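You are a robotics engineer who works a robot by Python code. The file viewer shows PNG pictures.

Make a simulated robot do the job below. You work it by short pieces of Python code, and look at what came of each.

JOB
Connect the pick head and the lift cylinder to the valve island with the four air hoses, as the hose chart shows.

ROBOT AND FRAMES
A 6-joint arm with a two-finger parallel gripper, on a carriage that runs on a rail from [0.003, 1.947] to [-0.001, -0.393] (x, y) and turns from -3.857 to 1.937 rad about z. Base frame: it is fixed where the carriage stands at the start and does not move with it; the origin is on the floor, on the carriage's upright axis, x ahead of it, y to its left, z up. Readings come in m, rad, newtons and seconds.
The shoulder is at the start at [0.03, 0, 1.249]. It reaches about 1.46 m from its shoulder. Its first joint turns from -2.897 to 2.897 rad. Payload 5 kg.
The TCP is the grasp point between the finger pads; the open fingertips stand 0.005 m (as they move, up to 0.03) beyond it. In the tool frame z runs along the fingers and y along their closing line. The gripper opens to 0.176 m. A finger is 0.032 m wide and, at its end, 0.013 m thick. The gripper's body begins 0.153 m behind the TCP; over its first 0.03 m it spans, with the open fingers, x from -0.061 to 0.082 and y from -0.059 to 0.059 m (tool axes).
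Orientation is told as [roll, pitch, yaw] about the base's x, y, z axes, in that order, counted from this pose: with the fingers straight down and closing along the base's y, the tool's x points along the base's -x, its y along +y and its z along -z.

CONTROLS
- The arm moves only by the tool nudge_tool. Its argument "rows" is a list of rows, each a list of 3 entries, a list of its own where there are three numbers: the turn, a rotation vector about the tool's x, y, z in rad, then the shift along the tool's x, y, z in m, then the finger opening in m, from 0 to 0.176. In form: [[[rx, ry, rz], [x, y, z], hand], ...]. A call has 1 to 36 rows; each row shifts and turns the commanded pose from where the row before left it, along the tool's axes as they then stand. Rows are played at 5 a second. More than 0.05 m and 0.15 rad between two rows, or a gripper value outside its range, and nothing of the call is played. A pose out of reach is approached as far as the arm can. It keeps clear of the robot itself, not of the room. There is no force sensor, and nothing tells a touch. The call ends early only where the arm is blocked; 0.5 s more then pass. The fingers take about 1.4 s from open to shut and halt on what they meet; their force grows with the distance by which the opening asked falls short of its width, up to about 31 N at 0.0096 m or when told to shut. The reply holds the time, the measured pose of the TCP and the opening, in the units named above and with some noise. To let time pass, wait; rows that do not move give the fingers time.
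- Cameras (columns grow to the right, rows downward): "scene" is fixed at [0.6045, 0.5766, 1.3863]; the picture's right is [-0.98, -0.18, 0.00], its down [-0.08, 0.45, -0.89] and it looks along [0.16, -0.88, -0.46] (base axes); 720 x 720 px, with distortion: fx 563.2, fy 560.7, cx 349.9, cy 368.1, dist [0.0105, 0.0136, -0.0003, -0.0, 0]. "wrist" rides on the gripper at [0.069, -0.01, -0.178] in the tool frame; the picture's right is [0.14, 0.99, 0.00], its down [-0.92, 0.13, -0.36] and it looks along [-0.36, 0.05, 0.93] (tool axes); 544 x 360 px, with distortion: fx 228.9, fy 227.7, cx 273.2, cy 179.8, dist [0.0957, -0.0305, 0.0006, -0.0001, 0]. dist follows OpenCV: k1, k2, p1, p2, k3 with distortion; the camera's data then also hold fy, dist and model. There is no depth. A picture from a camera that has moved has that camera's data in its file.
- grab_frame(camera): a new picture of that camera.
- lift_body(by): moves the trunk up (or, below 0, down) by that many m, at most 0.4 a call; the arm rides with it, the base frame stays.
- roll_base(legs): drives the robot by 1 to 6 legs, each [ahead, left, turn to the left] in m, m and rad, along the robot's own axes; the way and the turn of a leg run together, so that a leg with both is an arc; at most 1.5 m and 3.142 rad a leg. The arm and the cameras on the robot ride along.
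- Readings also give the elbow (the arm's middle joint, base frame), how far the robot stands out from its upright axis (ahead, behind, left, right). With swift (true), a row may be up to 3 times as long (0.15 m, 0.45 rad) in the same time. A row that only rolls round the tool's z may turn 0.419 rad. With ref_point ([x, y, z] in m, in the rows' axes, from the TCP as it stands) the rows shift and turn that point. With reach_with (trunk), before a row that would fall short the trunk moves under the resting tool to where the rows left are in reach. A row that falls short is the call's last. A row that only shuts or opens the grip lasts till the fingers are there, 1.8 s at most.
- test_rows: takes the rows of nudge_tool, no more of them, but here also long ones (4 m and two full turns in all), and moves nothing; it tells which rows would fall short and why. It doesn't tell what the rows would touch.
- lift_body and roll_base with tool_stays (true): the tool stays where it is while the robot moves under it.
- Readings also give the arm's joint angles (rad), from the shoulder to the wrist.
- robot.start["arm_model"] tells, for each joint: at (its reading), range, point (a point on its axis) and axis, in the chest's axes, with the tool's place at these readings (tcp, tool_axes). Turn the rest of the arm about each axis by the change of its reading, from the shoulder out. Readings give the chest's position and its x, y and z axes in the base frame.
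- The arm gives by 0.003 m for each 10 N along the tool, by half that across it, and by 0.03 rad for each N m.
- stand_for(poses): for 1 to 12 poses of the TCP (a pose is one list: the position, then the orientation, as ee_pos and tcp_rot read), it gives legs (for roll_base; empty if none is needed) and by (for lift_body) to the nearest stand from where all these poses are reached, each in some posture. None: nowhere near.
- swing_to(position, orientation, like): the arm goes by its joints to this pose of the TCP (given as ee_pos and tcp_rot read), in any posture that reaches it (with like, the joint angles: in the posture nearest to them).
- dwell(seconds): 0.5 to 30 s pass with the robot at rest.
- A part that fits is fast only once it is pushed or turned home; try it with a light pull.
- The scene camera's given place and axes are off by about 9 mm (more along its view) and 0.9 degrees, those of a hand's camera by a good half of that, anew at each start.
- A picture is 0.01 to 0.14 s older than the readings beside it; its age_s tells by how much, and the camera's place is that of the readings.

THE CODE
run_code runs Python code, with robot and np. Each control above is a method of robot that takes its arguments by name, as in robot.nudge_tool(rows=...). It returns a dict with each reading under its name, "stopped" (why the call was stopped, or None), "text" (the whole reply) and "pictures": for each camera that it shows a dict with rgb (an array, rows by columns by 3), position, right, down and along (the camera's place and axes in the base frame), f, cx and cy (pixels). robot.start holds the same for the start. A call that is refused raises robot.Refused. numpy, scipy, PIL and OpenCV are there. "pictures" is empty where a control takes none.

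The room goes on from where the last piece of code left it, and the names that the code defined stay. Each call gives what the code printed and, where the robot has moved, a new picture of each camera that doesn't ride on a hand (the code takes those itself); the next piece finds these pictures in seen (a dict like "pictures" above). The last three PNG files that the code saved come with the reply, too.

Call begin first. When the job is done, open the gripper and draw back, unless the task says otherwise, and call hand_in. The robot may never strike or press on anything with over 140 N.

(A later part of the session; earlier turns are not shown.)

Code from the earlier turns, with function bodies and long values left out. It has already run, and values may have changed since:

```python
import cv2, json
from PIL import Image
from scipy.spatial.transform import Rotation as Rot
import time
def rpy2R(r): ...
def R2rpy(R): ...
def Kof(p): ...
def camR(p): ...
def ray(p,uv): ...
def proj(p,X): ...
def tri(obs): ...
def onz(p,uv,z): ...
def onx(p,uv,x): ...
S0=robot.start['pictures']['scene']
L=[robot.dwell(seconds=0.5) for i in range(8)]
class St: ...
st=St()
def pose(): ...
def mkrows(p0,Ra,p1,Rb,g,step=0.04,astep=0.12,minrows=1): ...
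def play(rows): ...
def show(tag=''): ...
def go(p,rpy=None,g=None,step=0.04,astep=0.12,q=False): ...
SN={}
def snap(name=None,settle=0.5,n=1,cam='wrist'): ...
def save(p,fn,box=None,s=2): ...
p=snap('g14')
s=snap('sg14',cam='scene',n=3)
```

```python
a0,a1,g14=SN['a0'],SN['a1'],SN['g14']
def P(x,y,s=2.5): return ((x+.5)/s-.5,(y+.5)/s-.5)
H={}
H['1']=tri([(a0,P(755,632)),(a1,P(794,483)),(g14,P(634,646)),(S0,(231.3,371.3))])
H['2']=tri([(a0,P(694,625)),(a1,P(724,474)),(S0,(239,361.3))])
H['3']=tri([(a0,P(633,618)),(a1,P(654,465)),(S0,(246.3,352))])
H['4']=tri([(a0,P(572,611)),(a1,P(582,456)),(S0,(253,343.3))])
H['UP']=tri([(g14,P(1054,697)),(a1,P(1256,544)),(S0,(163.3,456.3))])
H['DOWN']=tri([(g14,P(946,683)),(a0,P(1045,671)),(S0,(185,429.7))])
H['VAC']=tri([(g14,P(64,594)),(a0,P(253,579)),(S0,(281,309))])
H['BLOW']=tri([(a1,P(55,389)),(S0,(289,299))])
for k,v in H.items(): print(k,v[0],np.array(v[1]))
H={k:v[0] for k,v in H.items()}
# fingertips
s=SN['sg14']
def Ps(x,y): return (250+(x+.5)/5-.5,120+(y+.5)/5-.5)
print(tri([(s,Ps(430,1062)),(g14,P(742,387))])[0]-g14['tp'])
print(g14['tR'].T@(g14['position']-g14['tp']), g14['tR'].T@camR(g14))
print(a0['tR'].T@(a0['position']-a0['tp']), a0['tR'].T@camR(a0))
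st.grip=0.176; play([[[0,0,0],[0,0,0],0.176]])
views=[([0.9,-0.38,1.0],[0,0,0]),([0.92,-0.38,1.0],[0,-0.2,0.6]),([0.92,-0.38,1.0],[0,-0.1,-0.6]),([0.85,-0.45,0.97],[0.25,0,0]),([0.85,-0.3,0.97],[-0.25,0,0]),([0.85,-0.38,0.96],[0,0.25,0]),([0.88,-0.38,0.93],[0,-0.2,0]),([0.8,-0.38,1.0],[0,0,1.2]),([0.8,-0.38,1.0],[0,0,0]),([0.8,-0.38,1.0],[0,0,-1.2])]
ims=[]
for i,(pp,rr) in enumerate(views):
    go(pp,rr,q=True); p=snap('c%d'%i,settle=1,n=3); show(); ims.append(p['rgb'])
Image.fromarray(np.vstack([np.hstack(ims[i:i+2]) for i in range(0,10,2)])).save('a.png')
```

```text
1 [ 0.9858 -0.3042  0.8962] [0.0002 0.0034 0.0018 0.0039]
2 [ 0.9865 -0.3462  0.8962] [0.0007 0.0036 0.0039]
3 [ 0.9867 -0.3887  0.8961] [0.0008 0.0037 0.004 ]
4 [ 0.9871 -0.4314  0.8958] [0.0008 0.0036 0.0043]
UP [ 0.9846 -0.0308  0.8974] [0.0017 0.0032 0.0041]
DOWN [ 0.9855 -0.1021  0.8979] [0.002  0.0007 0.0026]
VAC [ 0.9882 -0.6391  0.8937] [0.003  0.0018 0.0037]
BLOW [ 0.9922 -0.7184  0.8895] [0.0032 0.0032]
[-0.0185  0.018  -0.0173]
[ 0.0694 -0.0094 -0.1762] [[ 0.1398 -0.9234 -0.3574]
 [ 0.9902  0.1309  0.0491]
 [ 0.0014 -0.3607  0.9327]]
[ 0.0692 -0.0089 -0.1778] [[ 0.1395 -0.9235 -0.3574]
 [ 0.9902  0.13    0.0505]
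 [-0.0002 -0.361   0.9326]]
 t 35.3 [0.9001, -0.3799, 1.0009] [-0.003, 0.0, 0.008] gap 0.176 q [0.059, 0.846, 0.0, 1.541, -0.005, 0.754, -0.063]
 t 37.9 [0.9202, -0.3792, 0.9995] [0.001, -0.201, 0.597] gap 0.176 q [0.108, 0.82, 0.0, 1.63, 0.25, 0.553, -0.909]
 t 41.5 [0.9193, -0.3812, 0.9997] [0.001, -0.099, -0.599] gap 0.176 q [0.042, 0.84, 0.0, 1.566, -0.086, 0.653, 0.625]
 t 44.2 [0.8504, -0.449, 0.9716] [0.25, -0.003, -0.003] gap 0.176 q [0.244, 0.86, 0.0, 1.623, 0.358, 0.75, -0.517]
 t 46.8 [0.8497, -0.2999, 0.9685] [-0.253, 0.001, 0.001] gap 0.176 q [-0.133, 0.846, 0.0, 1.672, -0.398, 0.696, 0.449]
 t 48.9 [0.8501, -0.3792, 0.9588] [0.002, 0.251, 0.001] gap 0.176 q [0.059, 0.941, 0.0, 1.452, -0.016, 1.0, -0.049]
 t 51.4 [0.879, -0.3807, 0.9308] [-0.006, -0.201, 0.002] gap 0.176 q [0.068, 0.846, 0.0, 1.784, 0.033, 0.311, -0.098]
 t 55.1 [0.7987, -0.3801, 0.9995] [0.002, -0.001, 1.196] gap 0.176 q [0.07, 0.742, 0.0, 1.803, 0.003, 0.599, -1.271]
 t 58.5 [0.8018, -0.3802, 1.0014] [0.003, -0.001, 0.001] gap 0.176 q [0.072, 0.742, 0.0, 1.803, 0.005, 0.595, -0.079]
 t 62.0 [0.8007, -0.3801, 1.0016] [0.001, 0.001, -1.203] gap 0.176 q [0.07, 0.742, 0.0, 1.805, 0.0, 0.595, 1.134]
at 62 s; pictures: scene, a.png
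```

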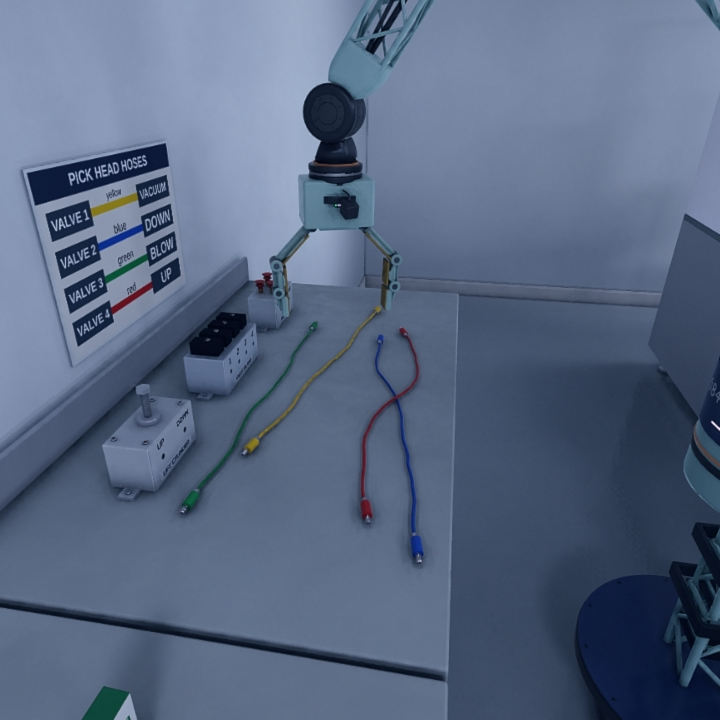

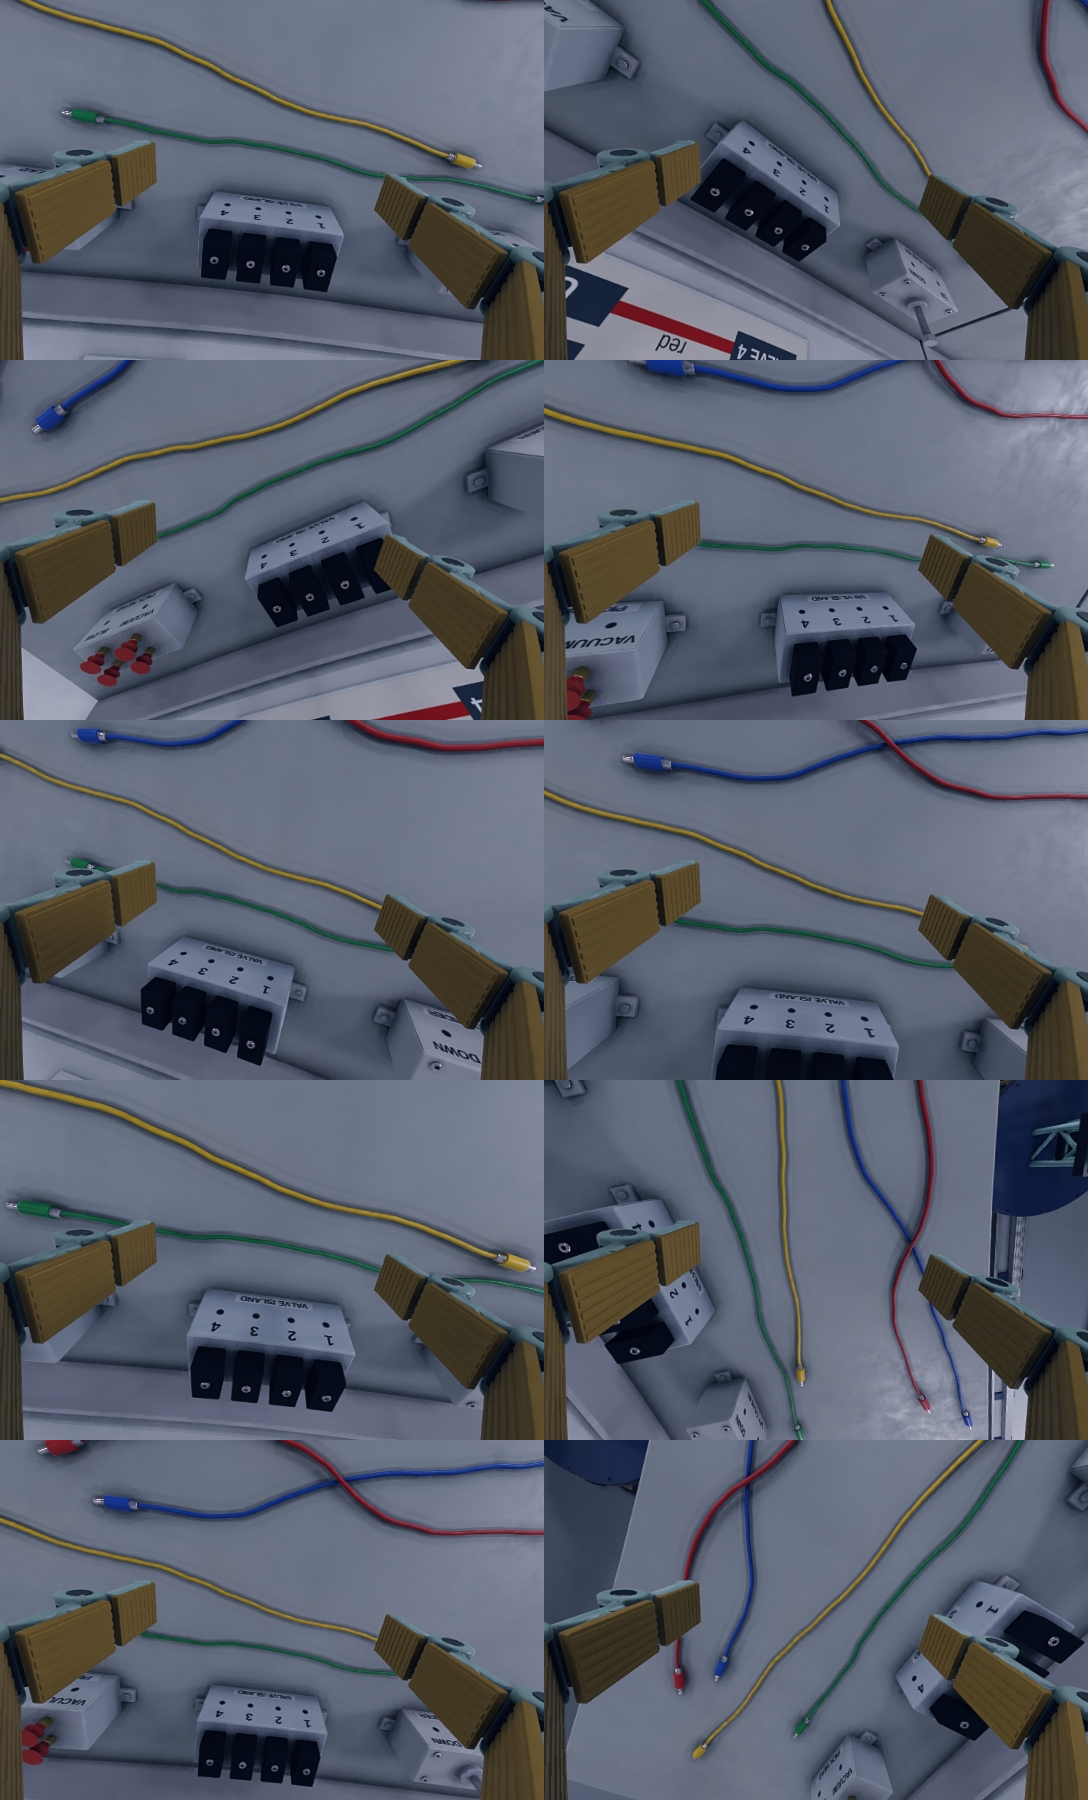

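```python
views=[([0.8,-0.6,1.0],[0,0,0]),([0.88,-0.68,0.94],[0,-0.2,0]),([0.92,-0.68,0.95],[0,0,0]),([0.85,-0.72,0.98],[0,-0.1,0.5]),([0.85,-0.64,0.98],[0,-0.1,-0.5]),([0.84,-0.53,0.96],[0,-0.1,0]),
([0.82,-0.2,0.98],[0,-0.1,0]),([0.88,-0.07,0.94],[0,-0.2,0]),([0.92,-0.07,0.95],[0,0,0]),([0.85,-0.12,0.98],[0,-0.1,0.5]),([0.85,-0.02,0.98],[0,-0.1,-0.5]),([0.78,-0.07,1.0],[0,0,0])]
ims=[]
for i,(pp,rr) in enumerate(views):
    go(pp,rr,q=True); p=snap('d%d'%i,settle=1,n=3); show(); ims.append(p['rgb'])
Image.fromarray(np.vstack([np.hstack(ims[i:i+3]) for i in range(0,12,3)])).save('a.png')
for k,p in SN.items():
    if k[0]!='s': print(k,p['tR'].T@(p['position']-p['tp']), Rot.from_matrix(p['tR'].T@camR(p)@(a0['tR'].T@camR(a0)).T).as_rotvec())
```

```text
t 65.7 [0.8008, -0.5988, 0.9994] [-0.002, 0.003, 0.005] gap 0.176 q [0.339, 0.787, 0.0, 1.691, -0.005, 0.663, -0.34]
 t 68.0 [0.8793, -0.6817, 0.9406] [-0.002, -0.196, 0.001] gap 0.176 q [0.424, 0.909, 0.0, 1.58, 0.171, 0.478, -0.569]
 t 70.5 [0.9197, -0.6798, 0.9499] [0.002, -0.005, -0.001] gap 0.176 q [0.379, 1.005, 0.0, 1.285, 0.005, 0.846, -0.384]
 t 72.9 [0.8506, -0.7193, 0.9804] [0.0, -0.095, 0.499] gap 0.176 q [0.476, 0.892, 0.0, 1.489, 0.122, 0.712, -1.066]
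 t 76.1 [0.8481, -0.6402, 0.9804] [-0.002, -0.103, -0.5] gap 0.176 q [0.36, 0.84, 0.0, 1.623, -0.031, 0.579, 0.166]
 t 78.6 [0.841, -0.5289, 0.9594] [0.003, -0.099, -0.001] gap 0.176 q [0.257, 0.824, 0.0, 1.731, 0.061, 0.492, -0.309]
 t 82.3 [0.8188, -0.2006, 0.9796] [0.003, -0.099, -0.001] gap 0.176 q [-0.162, 0.763, 0.0, 1.826, -0.028, 0.456, 0.187]
 t 84.7 [0.88, -0.0705, 0.9404] [-0.004, -0.204, 0.0] gap 0.176 q [-0.316, 0.873, 0.0, 1.682, -0.173, 0.4, 0.468]
 t 86.6 [0.9206, -0.071, 0.9489] [-0.005, 0.003, 0.003] gap 0.176 q [-0.281, 0.969, 0.0, 1.379, -0.005, 0.796, 0.284]
 t 89.0 [0.85, -0.1188, 0.9805] [0.0, -0.106, 0.501] gap 0.176 q [-0.236, 0.806, 0.0, 1.709, 0.056, 0.527, -0.311]
 t 92.2 [0.8512, -0.0204, 0.9792] [-0.002, -0.098, -0.496] gap 0.176 q [-0.386, 0.852, 0.0, 1.592, -0.126, 0.639, 0.981]
 t 94.6 [0.7774, -0.0702, 1.0004] [0.002, 0.001, -0.002] gap 0.176 q [-0.33, 0.759, 0.0, 1.758, 0.003, 0.625, 0.33]
a0 [ 0.0692 -0.0089 -0.1778] [0. 0. 0.]
a1 [ 0.0673 -0.0093 -0.1788] [ 0.0006 -0.0014 -0.0001]
g14 [ 0.0694 -0.0094 -0.1762] [ 0.0016  0.0001 -0.0003]
c0 [ 0.069  -0.008  -0.1786] [ 0.0008 -0.0013  0.0017]
c1 [ 0.0676 -0.0092 -0.1779] [ 0.0008 -0.0002  0.0004]
c2 [ 0.0696 -0.009  -0.1792] [ 0.0007 -0.001   0.0021]
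c3 [ 0.0684 -0.01   -0.1775] [0.0011 0.0027 0.0022]
c4 [ 0.0697 -0.0094 -0.1766] [ 0.0003 -0.0023  0.004 ]
c5 [ 0.0682 -0.0102 -0.1781] [ 0.0008 -0.001   0.0009]
c6 [ 0.0674 -0.009  -0.1794] [-0.002  -0.0002  0.0023]
c7 [ 0.0678 -0.0138 -0.1796] [-0.0005 -0.0021  0.001 ]
c8 [ 0.0679 -0.0109 -0.1773] [ 0.0003 -0.0024  0.0002]
c9 [ 0.0705 -0.0077 -0.1764] [ 0.002  -0.0034  0.    ]
d0 [ 0.0701 -0.009  -0.1775] [ 0.0001 -0.0034  0.0028]
d1 [ 0.0673 -0.0099 -0.1779] [-0.0025 -0.0026  0.0013]
d2 [ 0.0681 -0.0092 -0.1785] [-0.0018 -0.0025 -0.0008]
d3 [ 0.0706 -0.0101 -0.1779] [-0.0005 -0.0029 -0.0007]
d4 [ 0.0669 -0.0096 -0.1799] [0.0007 0.0003 0.0006]
d5 [ 0.0675 -0.0097 -0.1783] [-0.0018 -0.0022 -0.0012]
d6 [ 0.0676 -0.0098 -0.1782] [-0.0022 -0.0012 -0.0011]
d7 [ 0.0675 -0.0103 -0.178 ] [-0.0014 -0.001  -0.0009]
d8 [ 0.0689 -0.0093 -0.1781] [ 0.0004 -0.0033  0.0038]
d9 [ 0.0689 -0.012  -0.1774] [-0.0012 -0.0009  0.0034]
d10 [ 0.0684 -0.0104 -0.1794] [-0.001  -0.0016  0.0014]
d11 [ 0.0675 -0.0091 -0.1774] [ 0.0003 -0.002   0.0027]
at 95 s; pictures: scene, a.png
```

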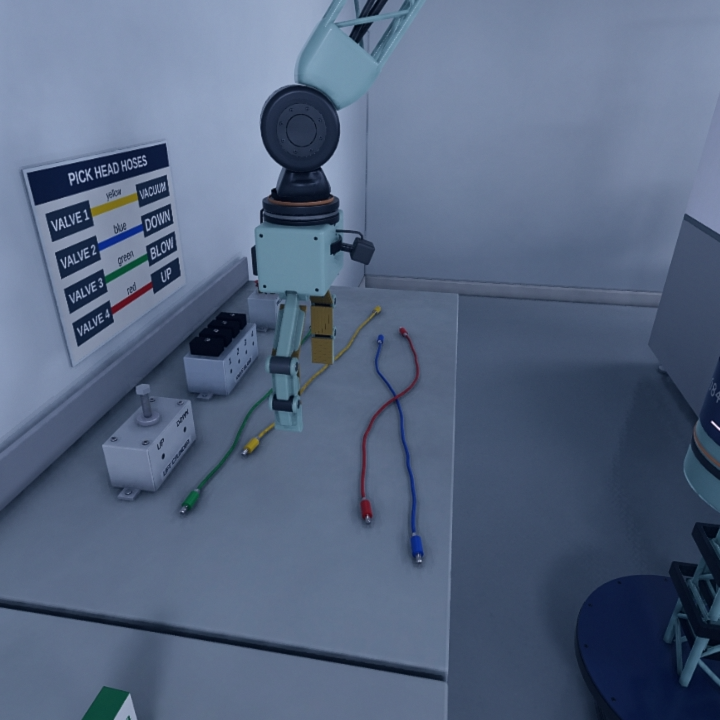

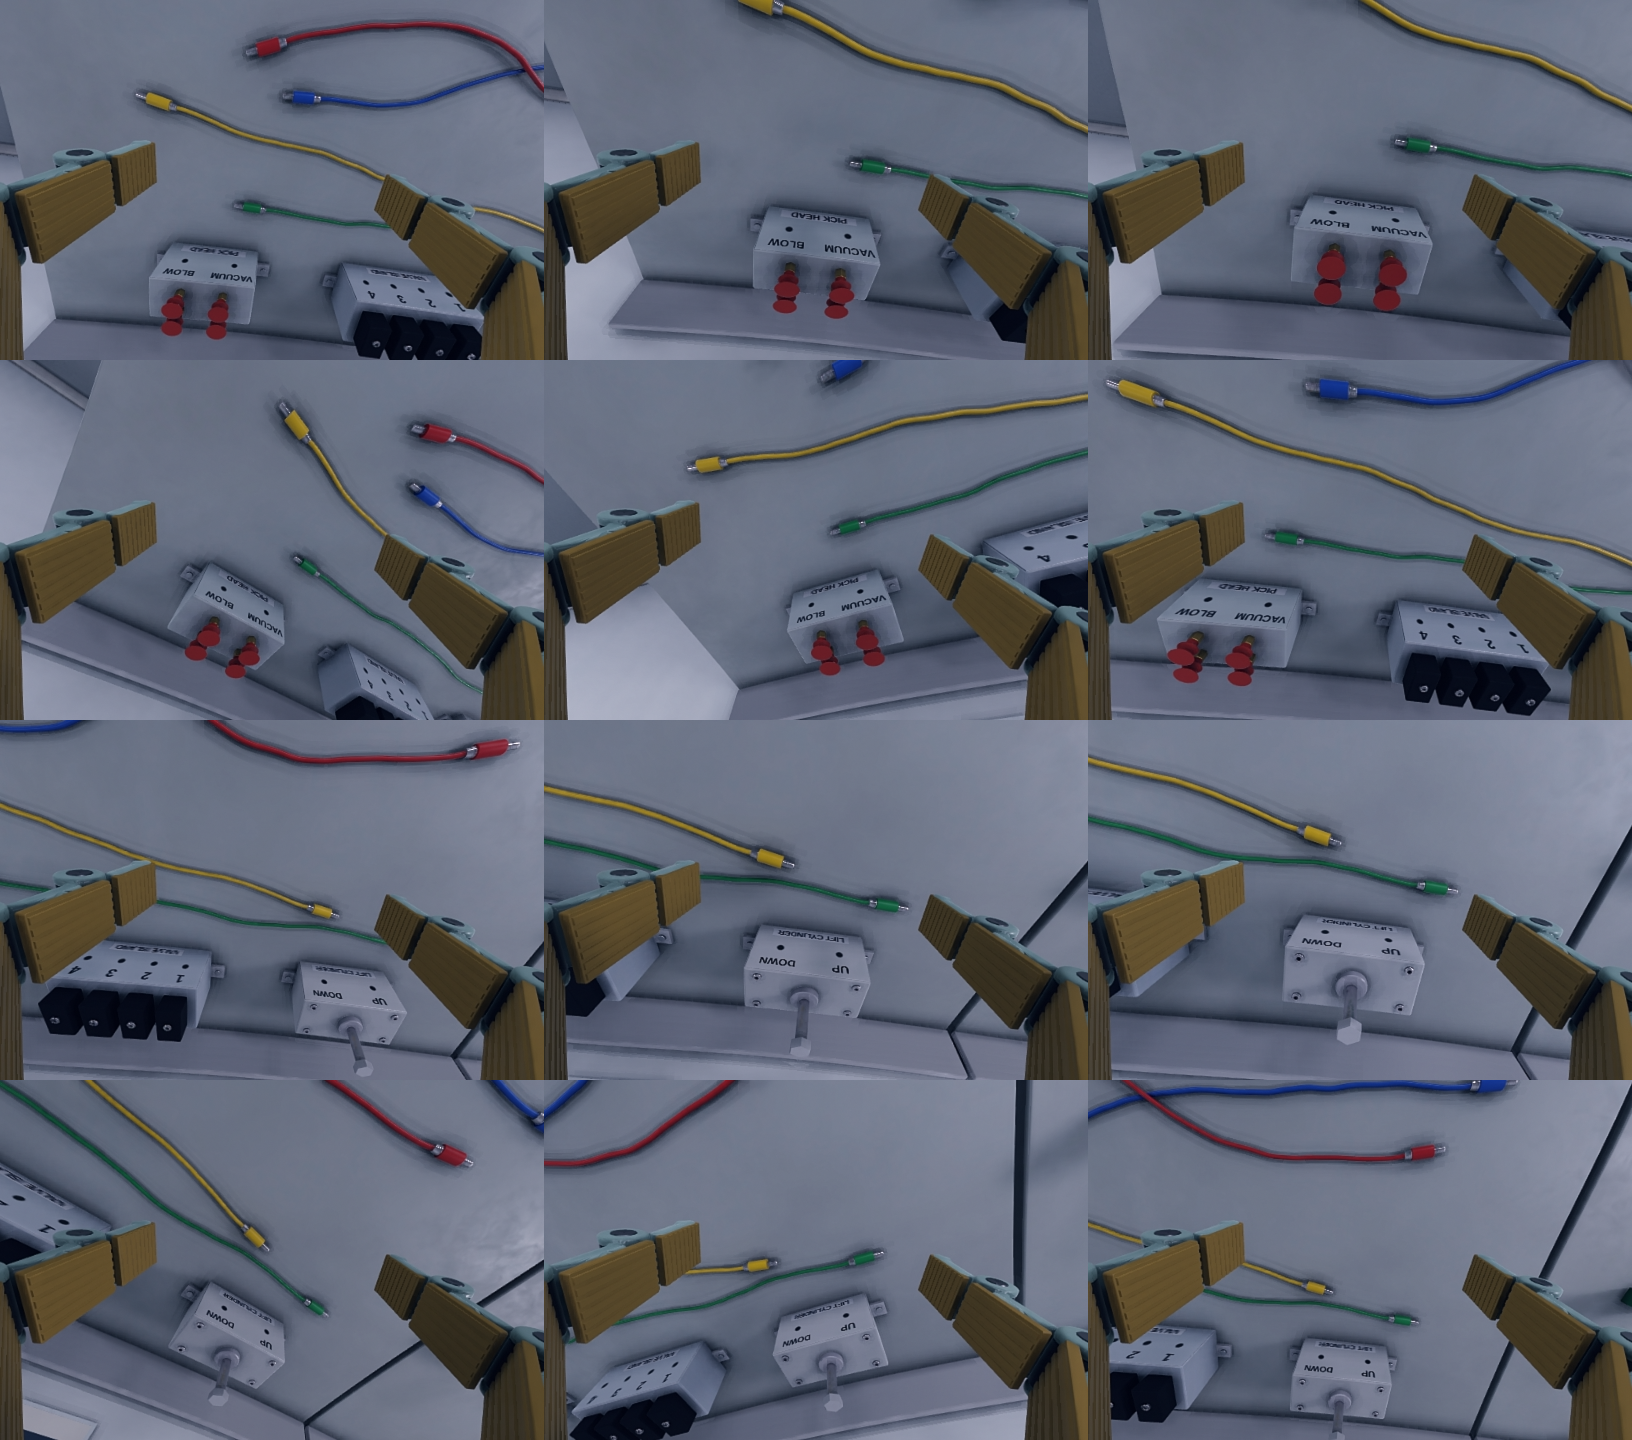

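```python
from scipy import ndimage as ndi
from scipy.optimize import least_squares
def gray(p): return p['rgb'].astype(float).mean(2)
def blob(p,uv,rad=5):
    g=gray(p); x,y=int(round(uv[0])),int(round(uv[1])); W=12
    if x<W or y<W or x>=g.shape[1]-W or y>=g.shape[0]-W: return None
    w=g[y-W:y+W+1,x-W:x+W+1]; yy,xx=np.mgrid[-W:W+1,-W:W+1]
    sm=ndi.gaussian_filter(w,1.0); m=np.where(np.hypot(xx,yy)<=rad,sm,999); iy,ix=np.unravel_index(m.argmin(),m.shape)
    near=np.hypot(xx-xx[iy,ix],yy-yy[iy,ix])
    bg=np.median(w[(near>4.5)&(near<7)]); lo=w[near<2].min()
    c=p['rgb'][y-W:y+W+1,x-W:x+W+1][(near>4.5)&(near<7)].astype(float).mean(0)
    if bg-lo<35 or c[2]<c[0]: return None
    lab,_=ndi.label(w<(bg+lo)/2); k=lab[iy,ix]
    if k==0: return None
    M=lab==k
    if M.sum()>70: return None
    M=ndi.binary_dilation(M,iterations=1,structure=np.ones((3,3)))
    wt=np.clip((bg-w)/(bg-lo),0,1)*M
    wt=np.clip((wt-0.15)/0.65,0,1)
    return np.array([x+(wt*xx).sum()/wt.sum(),y+(wt*yy).sum()/wt.sum()]),wt.sum()
names=[k for k in SN if k[0] in 'acd' or k=='g14']
obs=[]
for k in names:
    p=SN[k]
    for h,X in H.items():
        if (X-p['position'])@p['along']<0.05: continue
        uv=proj(p,X)[0]; b=blob(p,uv)
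        if b is not None: obs.append((k,h,b[0]))
print(len(obs))
tiles=[]
for k,h,uv in obs:
    im=cv2.getRectSubPix(SN[k]['rgb'],(17,17),tuple(map(float,uv))); im=cv2.resize(im,(85,85),interpolation=cv2.INTER_CUBIC)
    cv2.circle(im,(42,42),1,(255,0,0),-1); cv2.putText(im,k+' '+h,(0,10),0,0.35,(255,255,0)); tiles.append(im)
while len(tiles)%14: tiles.append(tiles[0]*0)
Image.fromarray(np.vstack([np.hstack(tiles[i:i+14]) for i in range(0,len(tiles),14)])).save('a.png')
```

```text
108
at 95 s; pictures: a.png
```

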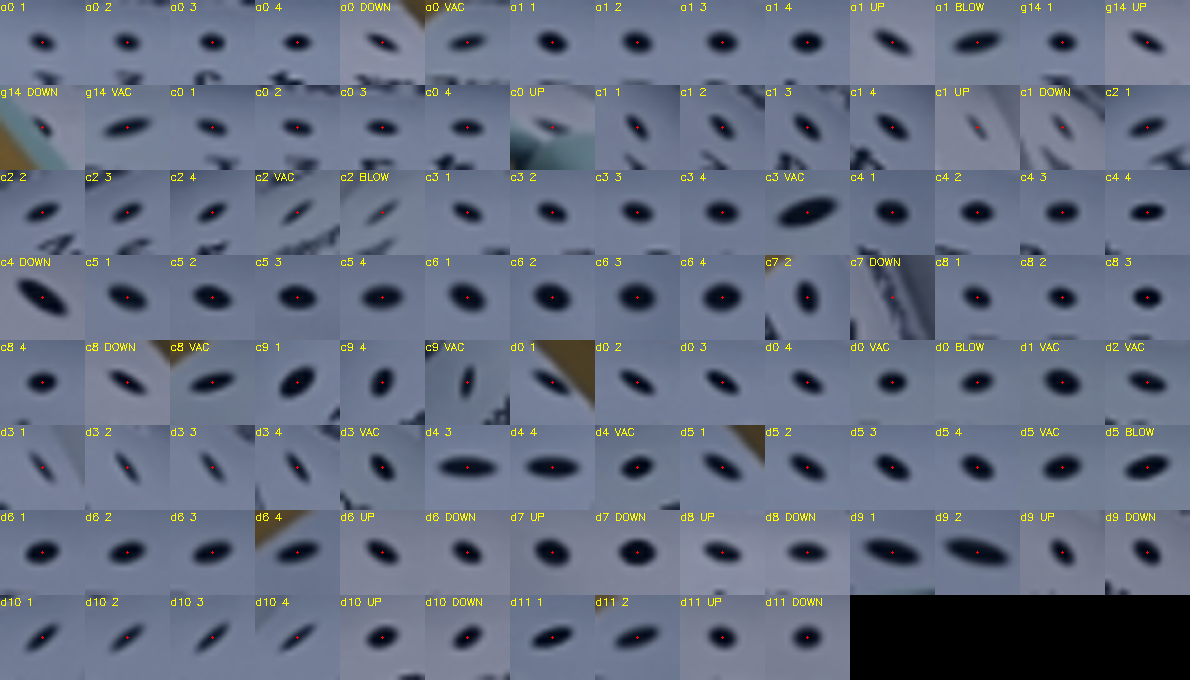

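```python
bad={('g14','DOWN'),('c0','UP'),('c7','DOWN')}
HN=list(H.keys())
cT=np.mean([SN[k]['tR'].T@(SN[k]['position']-SN[k]['tp']) for k in names],0)
cRm=Rot.from_matrix([SN[k]['tR'].T@camR(SN[k]) for k in names]).mean().as_matrix()
KW=Kof(a0); DW=np.array(a0['dist'],float)
def pj(Xc):
    Xc=np.atleast_2d(Xc); x=Xc[:,0]/Xc[:,2]; y=Xc[:,1]/Xc[:,2]; r2=x*x+y*y
    k1,k2,p1,p2,k3=DW; f=1+k1*r2+k2*r2*r2
    return np.stack([KW[0,0]*(x*f+2*p1*x*y+p2*(r2+2*x*x))+KW[0,2],KW[1,1]*(y*f+p1*(r2+2*y*y)+2*p2*x*y)+KW[1,2]],1)
def tcpof(p,src):
    if src=='tcp': return p['tp'],p['tR']
    R=camR(p)@cRm.T; t=p['position']-R@cT
    if src=='cam': return t,R
    return (t+p['tp'])/2,Rot.from_matrix([R,p['tR']]).mean().as_matrix()
def BA(obs,src,sp=0.0007,sr=0.002):
    vs=sorted({o[0] for o in obs})
    def unpack(x):
        return cT+x[:3],cRm@Rot.from_rotvec(x[3:6]).as_matrix(),{h:H[h]+x[6+3*i:9+3*i] for i,h in enumerate(HN)},x[30:].reshape(-1,6)
    def res(x):
        t,R,HH,D=unpack(x); out=[]
        C={}
        for i,k in enumerate(vs):
            tp,tR=tcpof(SN[k],src); tR=Rot.from_rotvec(D[i,3:]).as_matrix()@tR; tp=tp+D[i,:3]
            C[k]=(tp+tR@t,tR@R)
        for k,h,uv in obs: out+=list((pj((HH[h]-C[k][0])@C[k][1])[0]-uv)/0.15)
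        return np.r_[out,(D[:,:3]/sp).ravel(),(D[:,3:]/sr).ravel(),x[:3]/0.005,x[3:6]/0.01]
    s=least_squares(res,np.zeros(30+6*len(vs)),x_scale=0.001)
    t,R,HH,D=unpack(s.x); cov=np.linalg.inv(s.jac.T@s.jac)
    print(src,'cost',s.cost,'px rms',np.sqrt(np.mean(s.fun[:2*len(obs)]**2))*.15,'pose rms',D.std(0))
    print(' dT',s.x[:6],'sd',np.sqrt(np.diag(cov))[:9])
    return t,R,HH,dict(zip(vs,D))
ob=[o for o in obs if (o[0],o[1]) not in bad]
sol={src:BA(ob,src) for src in ('tcp','cam','avg')}
for h in HN: print(h,*[sol[s][2][h] for s in sol])
```

```text
tcp cost 20.843718410888496 px rms 0.02960497568861386 pose rms [0.0004 0.0003 0.0004 0.0005 0.0007 0.0007]
 dT [-0.0038  0.0023  0.01   -0.0004  0.0033 -0.0027] sd [0.0005 0.0005 0.0011 0.0015 0.0013 0.0009 0.0004 0.0005 0.0011]
cam cost 36.998308348288774 px rms 0.0331160464137182 pose rms [0.0005 0.0006 0.0005 0.0008 0.0009 0.0008]
 dT [-0.0046  0.0031  0.0089 -0.0024  0.0031 -0.0031] sd [0.0005 0.0005 0.0011 0.0015 0.0013 0.0009 0.0004 0.0005 0.0011]
avg cost 15.311540300425877 px rms 0.027430790664257958 pose rms [0.0003 0.0004 0.0003 0.0005 0.0004 0.0005]
 dT [-0.0042  0.0027  0.0094 -0.0014  0.0032 -0.0029] sd [0.0005 0.0005 0.0011 0.0015 0.0013 0.0009 0.0004 0.0005 0.0011]
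1 [ 0.9873 -0.3014  0.8898] [ 0.9882 -0.3004  0.8919] [ 0.9878 -0.3009  0.8909]
2 [ 0.9872 -0.3434  0.8898] [ 0.9882 -0.3424  0.8919] [ 0.9877 -0.3429  0.8909]
3 [ 0.9871 -0.3855  0.8899] [ 0.9882 -0.3844  0.8919] [ 0.9877 -0.385   0.8909]
4 [ 0.9871 -0.4276  0.8901] [ 0.9883 -0.4264  0.8919] [ 0.9877 -0.427   0.891 ]
UP [ 0.9875 -0.0279  0.8897] [ 0.9884 -0.0277  0.8917] [ 0.988  -0.0278  0.8907]
DOWN [ 0.9874 -0.1001  0.8897] [ 0.9882 -0.0997  0.8918] [ 0.9878 -0.0999  0.8908]
VAC [ 0.9864 -0.6286  0.8906] [ 0.988  -0.6275  0.8921] [ 0.9872 -0.628   0.8914]
BLOW [ 0.9866 -0.7005  0.8905] [ 0.9881 -0.6995  0.8921] [ 0.9873 -0.7     0.8913]
at 95 s; pictures: none, as the robot has not moved
```

```python
cT1,cR1,H1,_=sol['avg']
def fix(p,D=None):
    tp,tR=tcpof(p,'avg'); q=dict(p)
    if D is not None: tR=Rot.from_rotvec(D[3:]).as_matrix()@tR; tp=tp+D[:3]
    R=tR@cR1; q['position']=tp+tR@cT1; q['right'],q['down'],q['along']=R.T; q['tp'],q['tR']=tp,tR; return q
obs=[]
for k in names:
    p=fix(SN[k])
    for h,X in H1.items():
        if (X-p['position'])@p['along']<0.05 or (k,h) in bad: continue
        uv=proj(p,X)[0]; b=blob(p,uv,rad=3)
        if b is not None and np.linalg.norm(b[0]-uv)<2.5: obs.append((k,h,b[0]))
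print(len(obs))
cT1,cR1,H1,DD=BA(obs,'avg',sp=0.0015,sr=0.003)
for h in HN: print(h,H1[h])
print(cT1)
F={k:fix(SN[k],DD.get(k)) for k in names}
go([0.78,-0.4,1.0],[0,0,0],q=True)
go([0.85,-0.62,0.98],[0,0,-1.57],g=0.06,q=True)
go([0.895,-0.60,0.93],[0,0,-1.57]); p=snap('e0',settle=1,n=4); save(p,'a.png',s=2.5)
```

```text
112
avg cost 21.583681616258165 px rms 0.05306855138075819 pose rms [0.0004 0.0005 0.0003 0.001  0.0002 0.0008]
 dT [-0.0043  0.0029  0.0084 -0.0006  0.0027 -0.0026] sd [0.0009 0.0009 0.0021 0.0021 0.002  0.0017 0.0008 0.0009 0.0021]
1 [ 0.9875 -0.3011  0.892 ]
2 [ 0.9874 -0.3431  0.8921]
3 [ 0.9875 -0.385   0.8918]
4 [ 0.9875 -0.427   0.892 ]
UP [ 0.9882 -0.0278  0.8913]
DOWN [ 0.9879 -0.1     0.8915]
VAC [ 0.987  -0.628   0.8924]
BLOW [ 0.987  -0.7     0.8924]
[ 0.0641 -0.0069 -0.1697]
 t 101.1 [0.8951, -0.6003, 0.9312] [-0.01, -0.006, -1.569] gap 0.0595 q [0.304, 0.967, 0.0, 1.436, -0.012, 0.747, 1.276]
at 102 s; pictures: scene, a.png
```

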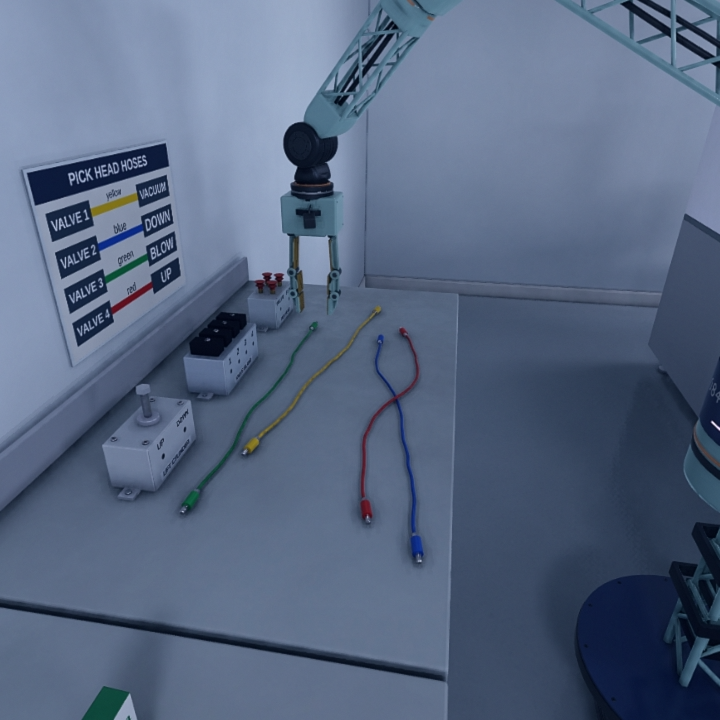

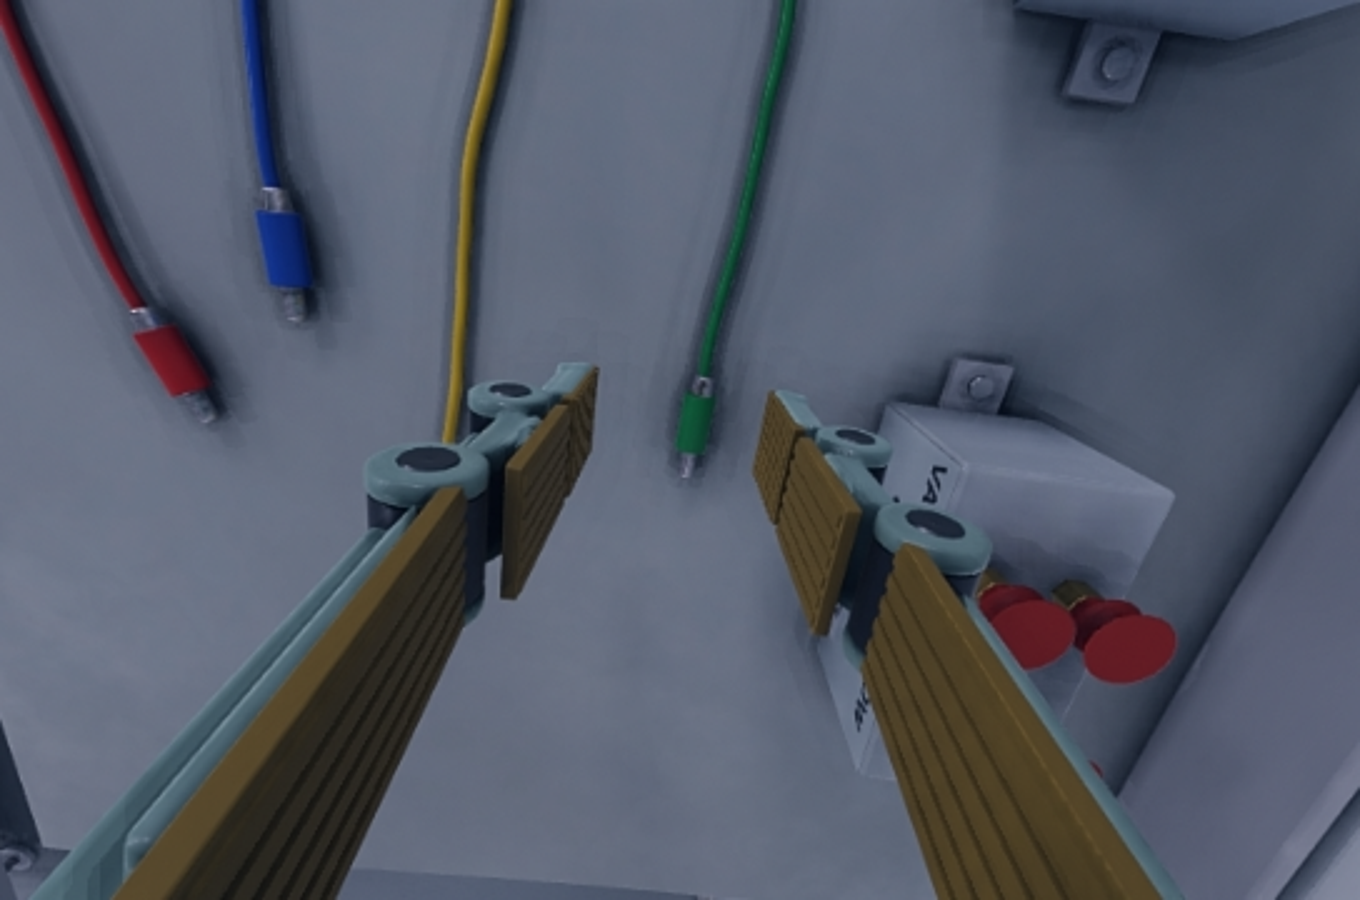

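```python
def rayT(uv):
    n=cv2.undistortPoints(np.array([[uv]],float),KW,DW)[0,0]; d=cR1@np.array([n[0],n[1],1]); return cT1,d/np.linalg.norm(d)
def onT(uv,ax,val):
    o,d=rayT(uv); return o+d*(val-o[ax])/d[ax]
for g,pts in [(0.176,[(386,356,-1),(391,459,-1),(969,436,1),(936,523,1)]),(0.0595,[(598,366,-1),(592,447,-1),(772,391,1),(753,470,1)]),(0.0141,[(663,377,-1),(708,383,1),(694,460,1)])]:
    for x,y,sg in pts: print(g,sg,onT(P(x,y),1,sg*g/2), onT(P(x,y),2,0.02))
def cmask(p,col):
    im=p['rgb'].astype(float); r,g,b=im[...,0],im[...,1],im[...,2]
    return {'green':g-(r+b*0.8)/2-0.1*g,'red':r-(g+b)/2,'blue':b-(r+g)/2*1.25,'yellow':(r+g)/2-b*0.85}[col]
F['e0']=fix(SN['e0'])
tiles=[]
for k in ['e0','d1','d2','c6','d5','d4']:
    uv=proj(F[k],[0.903,-0.618,0.858])[0]
    im=cv2.getRectSubPix(F[k]['rgb'],(71,71),(round(uv[0])*1.0,round(uv[1])*1.0)); tiles.append(cv2.resize(im,None,fx=7,fy=7,interpolation=cv2.INTER_CUBIC)); print(k,np.round(uv))
Image.fromarray(np.vstack([np.hstack(tiles[:3]),np.hstack(tiles[3:])])).save('a.png')
```

```text
0.176 -1 [ 0.0156 -0.088   0.0011] [ 0.0102 -0.097   0.02  ]
0.176 -1 [-0.0176 -0.088   0.0012] [-0.0266 -0.0969  0.02  ]
0.176 1 [ 0.0166  0.088  -0.0024] [0.0103 0.1007 0.02  ]
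0.176 1 [-0.0146  0.088  -0.001 ] [-0.0244  0.0998  0.02  ]
0.0595 -1 [ 0.0152 -0.0298  0.028 ] [ 0.0171 -0.0288  0.02  ]
0.0595 -1 [-0.0171 -0.0297  0.032 ] [-0.0123 -0.0284  0.02  ]
0.0595 1 [0.018  0.0297 0.0155] [0.0169 0.0306 0.02  ]
0.0595 1 [-0.0131  0.0297  0.0202] [-0.013   0.0297  0.02  ]
0.0141 -1 [ 0.2005 -0.007  -0.7128] [ 0.0165 -0.0068  0.02  ]
0.0141 1 [0.0214 0.0071 0.001 ] [0.0166 0.0086 0.02  ]
0.0141 1 [-0.0068  0.0071  0.0066] [-0.0122  0.0081  0.02  ]
e0 [276. 170.]
d1 [325. 164.]
d2 [326. 143.]
c6 [ 35. 127.]
d5 [196. 176.]
d4 [302. 166.]
at 102 s; pictures: a.png
```

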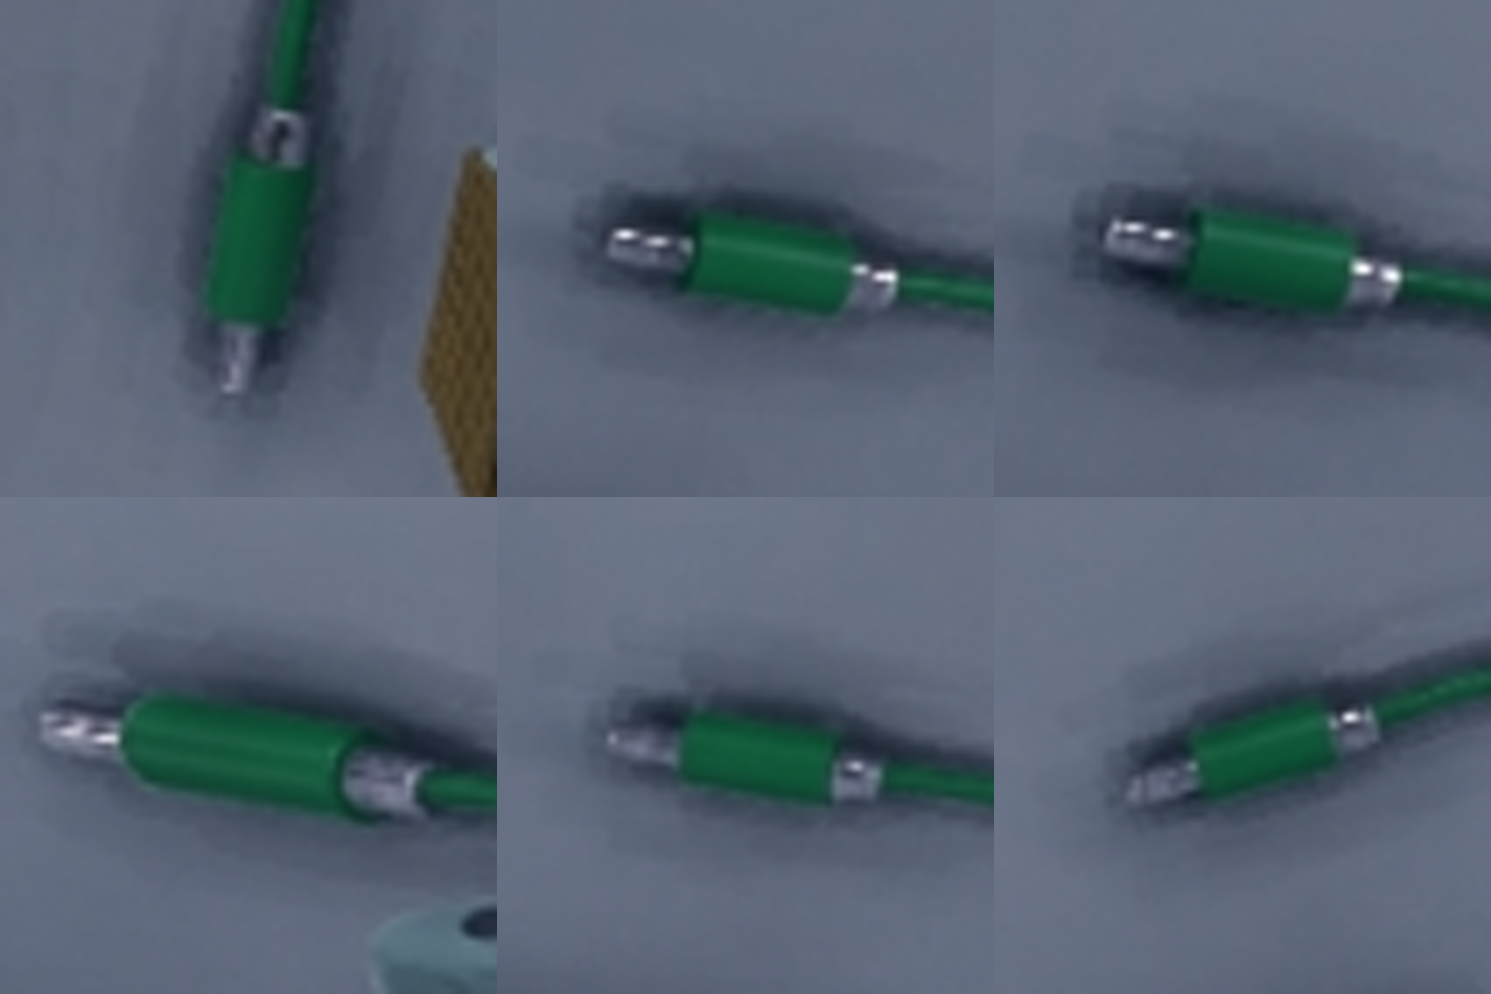

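```python
def hitcyl(o,d,c,a,s0,s1,r):
    # rays o+t d (d Nx3), cylinder axis a through c from s0..s1; returns t (inf if none)
    oc=o-c; oa=oc@a; da=d@a
    op=oc-oa*a; dp=d-da[:,None]*a
    A=(dp*dp).sum(1); B=dp@op; C=op@op-r*r
    disc=B*B-A*C; ok=disc>0; sq=np.sqrt(np.where(ok,disc,0))
    t0=(-B-sq)/A; t1=(-B+sq)/A
    da=np.where(abs(da)<1e-9,1e-9,da)
    u0=(s0-oa)/da; u1=(s1-oa)/da; lo=np.maximum(t0,np.minimum(u0,u1)); hi=np.minimum(t1,np.maximum(u0,u1))
    return np.where(ok&(lo<hi),lo,np.inf)
def rays(p,box,ss=4):
    x0,y0,x1,y1=box
    xs=x0+(np.arange((x1-x0)*ss)+.5)/ss-.5; ys=y0+(np.arange((y1-y0)*ss)+.5)/ss-.5
    xx,yy=np.meshgrid(xs,ys); n=cv2.undistortPoints(np.stack([xx.ravel(),yy.ravel()],1)[:,None],Kof(p),np.array(p['dist'],float))[:,0]
    d=np.c_[n,np.ones(len(n))]@camR(p).T
    return d/np.linalg.norm(d,axis=1)[:,None],xx.shape
DIM=dict(L=0.026,R=0.0075,Lt=0.014,Rt=0.004,Lf=0.008,Rf=0.005,Rh=0.003)
def axis(yaw,pit): return np.array([np.cos(yaw)*np.cos(pit),np.sin(yaw)*np.cos(pit),np.sin(pit)])
def render(o,d,shape,c,a,D,ss=4,sig=0.6):
    tb=hitcyl(o,d,c,a,-D['L'],0,D['R']); tt=hitcyl(o,d,c,a,-0.001,D['Lt'],D['Rt']); tf=hitcyl(o,d,c,a,-D['L']-D['Lf'],-D['L']+.001,D['Rf']); th=hitcyl(o,d,c,a,-D['L']-D['Lf']-0.012,-D['L']-D['Lf']+.001,D['Rh'])
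    tm=np.minimum(tt,tf); tc=np.minimum(tb,th)
    f=lambda m: ndi.gaussian_filter(m.reshape(shape).astype(float),sig*ss).reshape(shape[0]//ss,ss,shape[1]//ss,ss).mean((1,3))
    return f(tc<tm),f(tm<tc)
def chroma(im,col):
    im=im.astype(float); r,g,b=im[...,0],im[...,1],im[...,2]
    return {'green':g-0.6*r-0.45*b,'red':r-0.5*g-0.35*b,'blue':b-0.55*r-0.7*g,'yellow':0.6*r+0.5*g-0.9*b}[col]
def prep(p,c,a,col,D=DIM,pad=8):
    uv=proj(p,[c+a*D['Lt'],c-a*(D['L']+D['Lf']),]); r=D['R']*p['f']/np.linalg.norm(c-p['position'])+pad
    h,w=p['rgb'].shape[:2]
    box=[int(max(0,uv[:,0].min()-r)),int(max(0,uv[:,1].min()-r)),int(min(w,uv[:,0].max()+r)),int(min(h,uv[:,1].max()+r))]
    d,sh=rays(p,box); ch=chroma(p['rgb'][box[1]:box[3],box[0]:box[2]],col)
    m,_=render(p['position'],d,sh,c,a,D)
    hi=np.percentile(ch,95); 
    fg=np.median(ch[ch>hi*0.6]); bg=np.median(ch[ch<hi*0.3])
    al=np.clip((ch-bg)/(fg-bg),0,1)
    # weight: drop the far part of the hose
    t=hitcyl(p['position'],d,c,a,-D['L']-D['Lf']*0.8,D['Lt']+.01,D['R']+0.006)
    wt=np.isfinite(t).reshape(sh)[2::4,2::4]
    return dict(p=p,box=box,d=d,sh=sh,al=al,wt=wt)
def overlay(V,c,a,D,s=8):
    p,box=V['p'],V['box']; im=cv2.resize(p['rgb'][box[1]:box[3],box[0]:box[2]],None,fx=s,fy=s,interpolation=cv2.INTER_CUBIC)
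    im=np.clip(im*1.4,0,255).astype(np.uint8)
    d,sh=rays(p,box,s); o=p['position']
    tb=hitcyl(o,d,c,a,-D['L'],0,D['R']); tt=hitcyl(o,d,c,a,-0.001,D['Lt'],D['Rt']); tf=hitcyl(o,d,c,a,-D['L']-D['Lf'],-D['L']+.001,D['Rf'])
    lab=np.argmin([np.full(len(d),9.),tb,tt,tf],0).reshape(sh)
    e=(lab!=np.roll(lab,1,0))|(lab!=np.roll(lab,1,1)); im[e]=(255,0,255); return im
def mosaic(ts,n=3):
    h=max(t.shape[0] for t in ts); w=max(t.shape[1] for t in ts)
    ts=[np.pad(t,((0,h-t.shape[0]),(0,w-t.shape[1]),(0,0))) for t in ts]
    while len(ts)%n: ts.append(ts[0]*0)
    return np.vstack([np.hstack(ts[i:i+n]) for i in range(0,len(ts),n)])
c0=np.array([0.903,-0.631,0.858]); y0=-1.57
Vs=[prep(F[k],c0,axis(y0,0),'green') for k in ['e0','d1','d2','c6','d5','d4','d3','c9','c0']]
def res(x):
    D=dict(DIM,L=x[5],R=x[6]); a=axis(x[3],x[4])
    return np.concatenate([((render(V['p']['position'],V['d'],V['sh'],x[:3],a,D)[0]-V['al'])*V['wt']).ravel() for V in Vs])
def gn(res,x,h,it=8):
    x=np.array(x,float); h=np.array(h,float)
    for i in range(it):
        r=res(x); J=np.stack([(res(x+np.eye(len(x))[j]*h)-res(x-np.eye(len(x))[j]*h))/2 for j in range(len(x))],1)
        dx=-np.linalg.solve(J.T@J+1e-4*np.eye(len(x)),J.T@r); x=x+dx*h
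        if abs(dx).max()<0.05: break
    return x,np.sqrt(np.mean(res(x)**2))
t0=time.time()
x,e=gn(res,[*c0,y0,0,0.026,0.0075],[3e-4]*3+[.02,.02,3e-4,2e-4]); print(x,e,time.time()-t0)
DIM.update(L=x[5],R=x[6])
Image.fromarray(mosaic([overlay(V,x[:3],axis(x[3],x[4]),DIM,7) for V in Vs])).save('a.png')
```

```text
[ 0.9038 -0.6272  0.8593 -1.6186  0.0285  0.0256  0.0068] 0.05072847872420707 16.857686281204224
at 102 s; pictures: a.png
```

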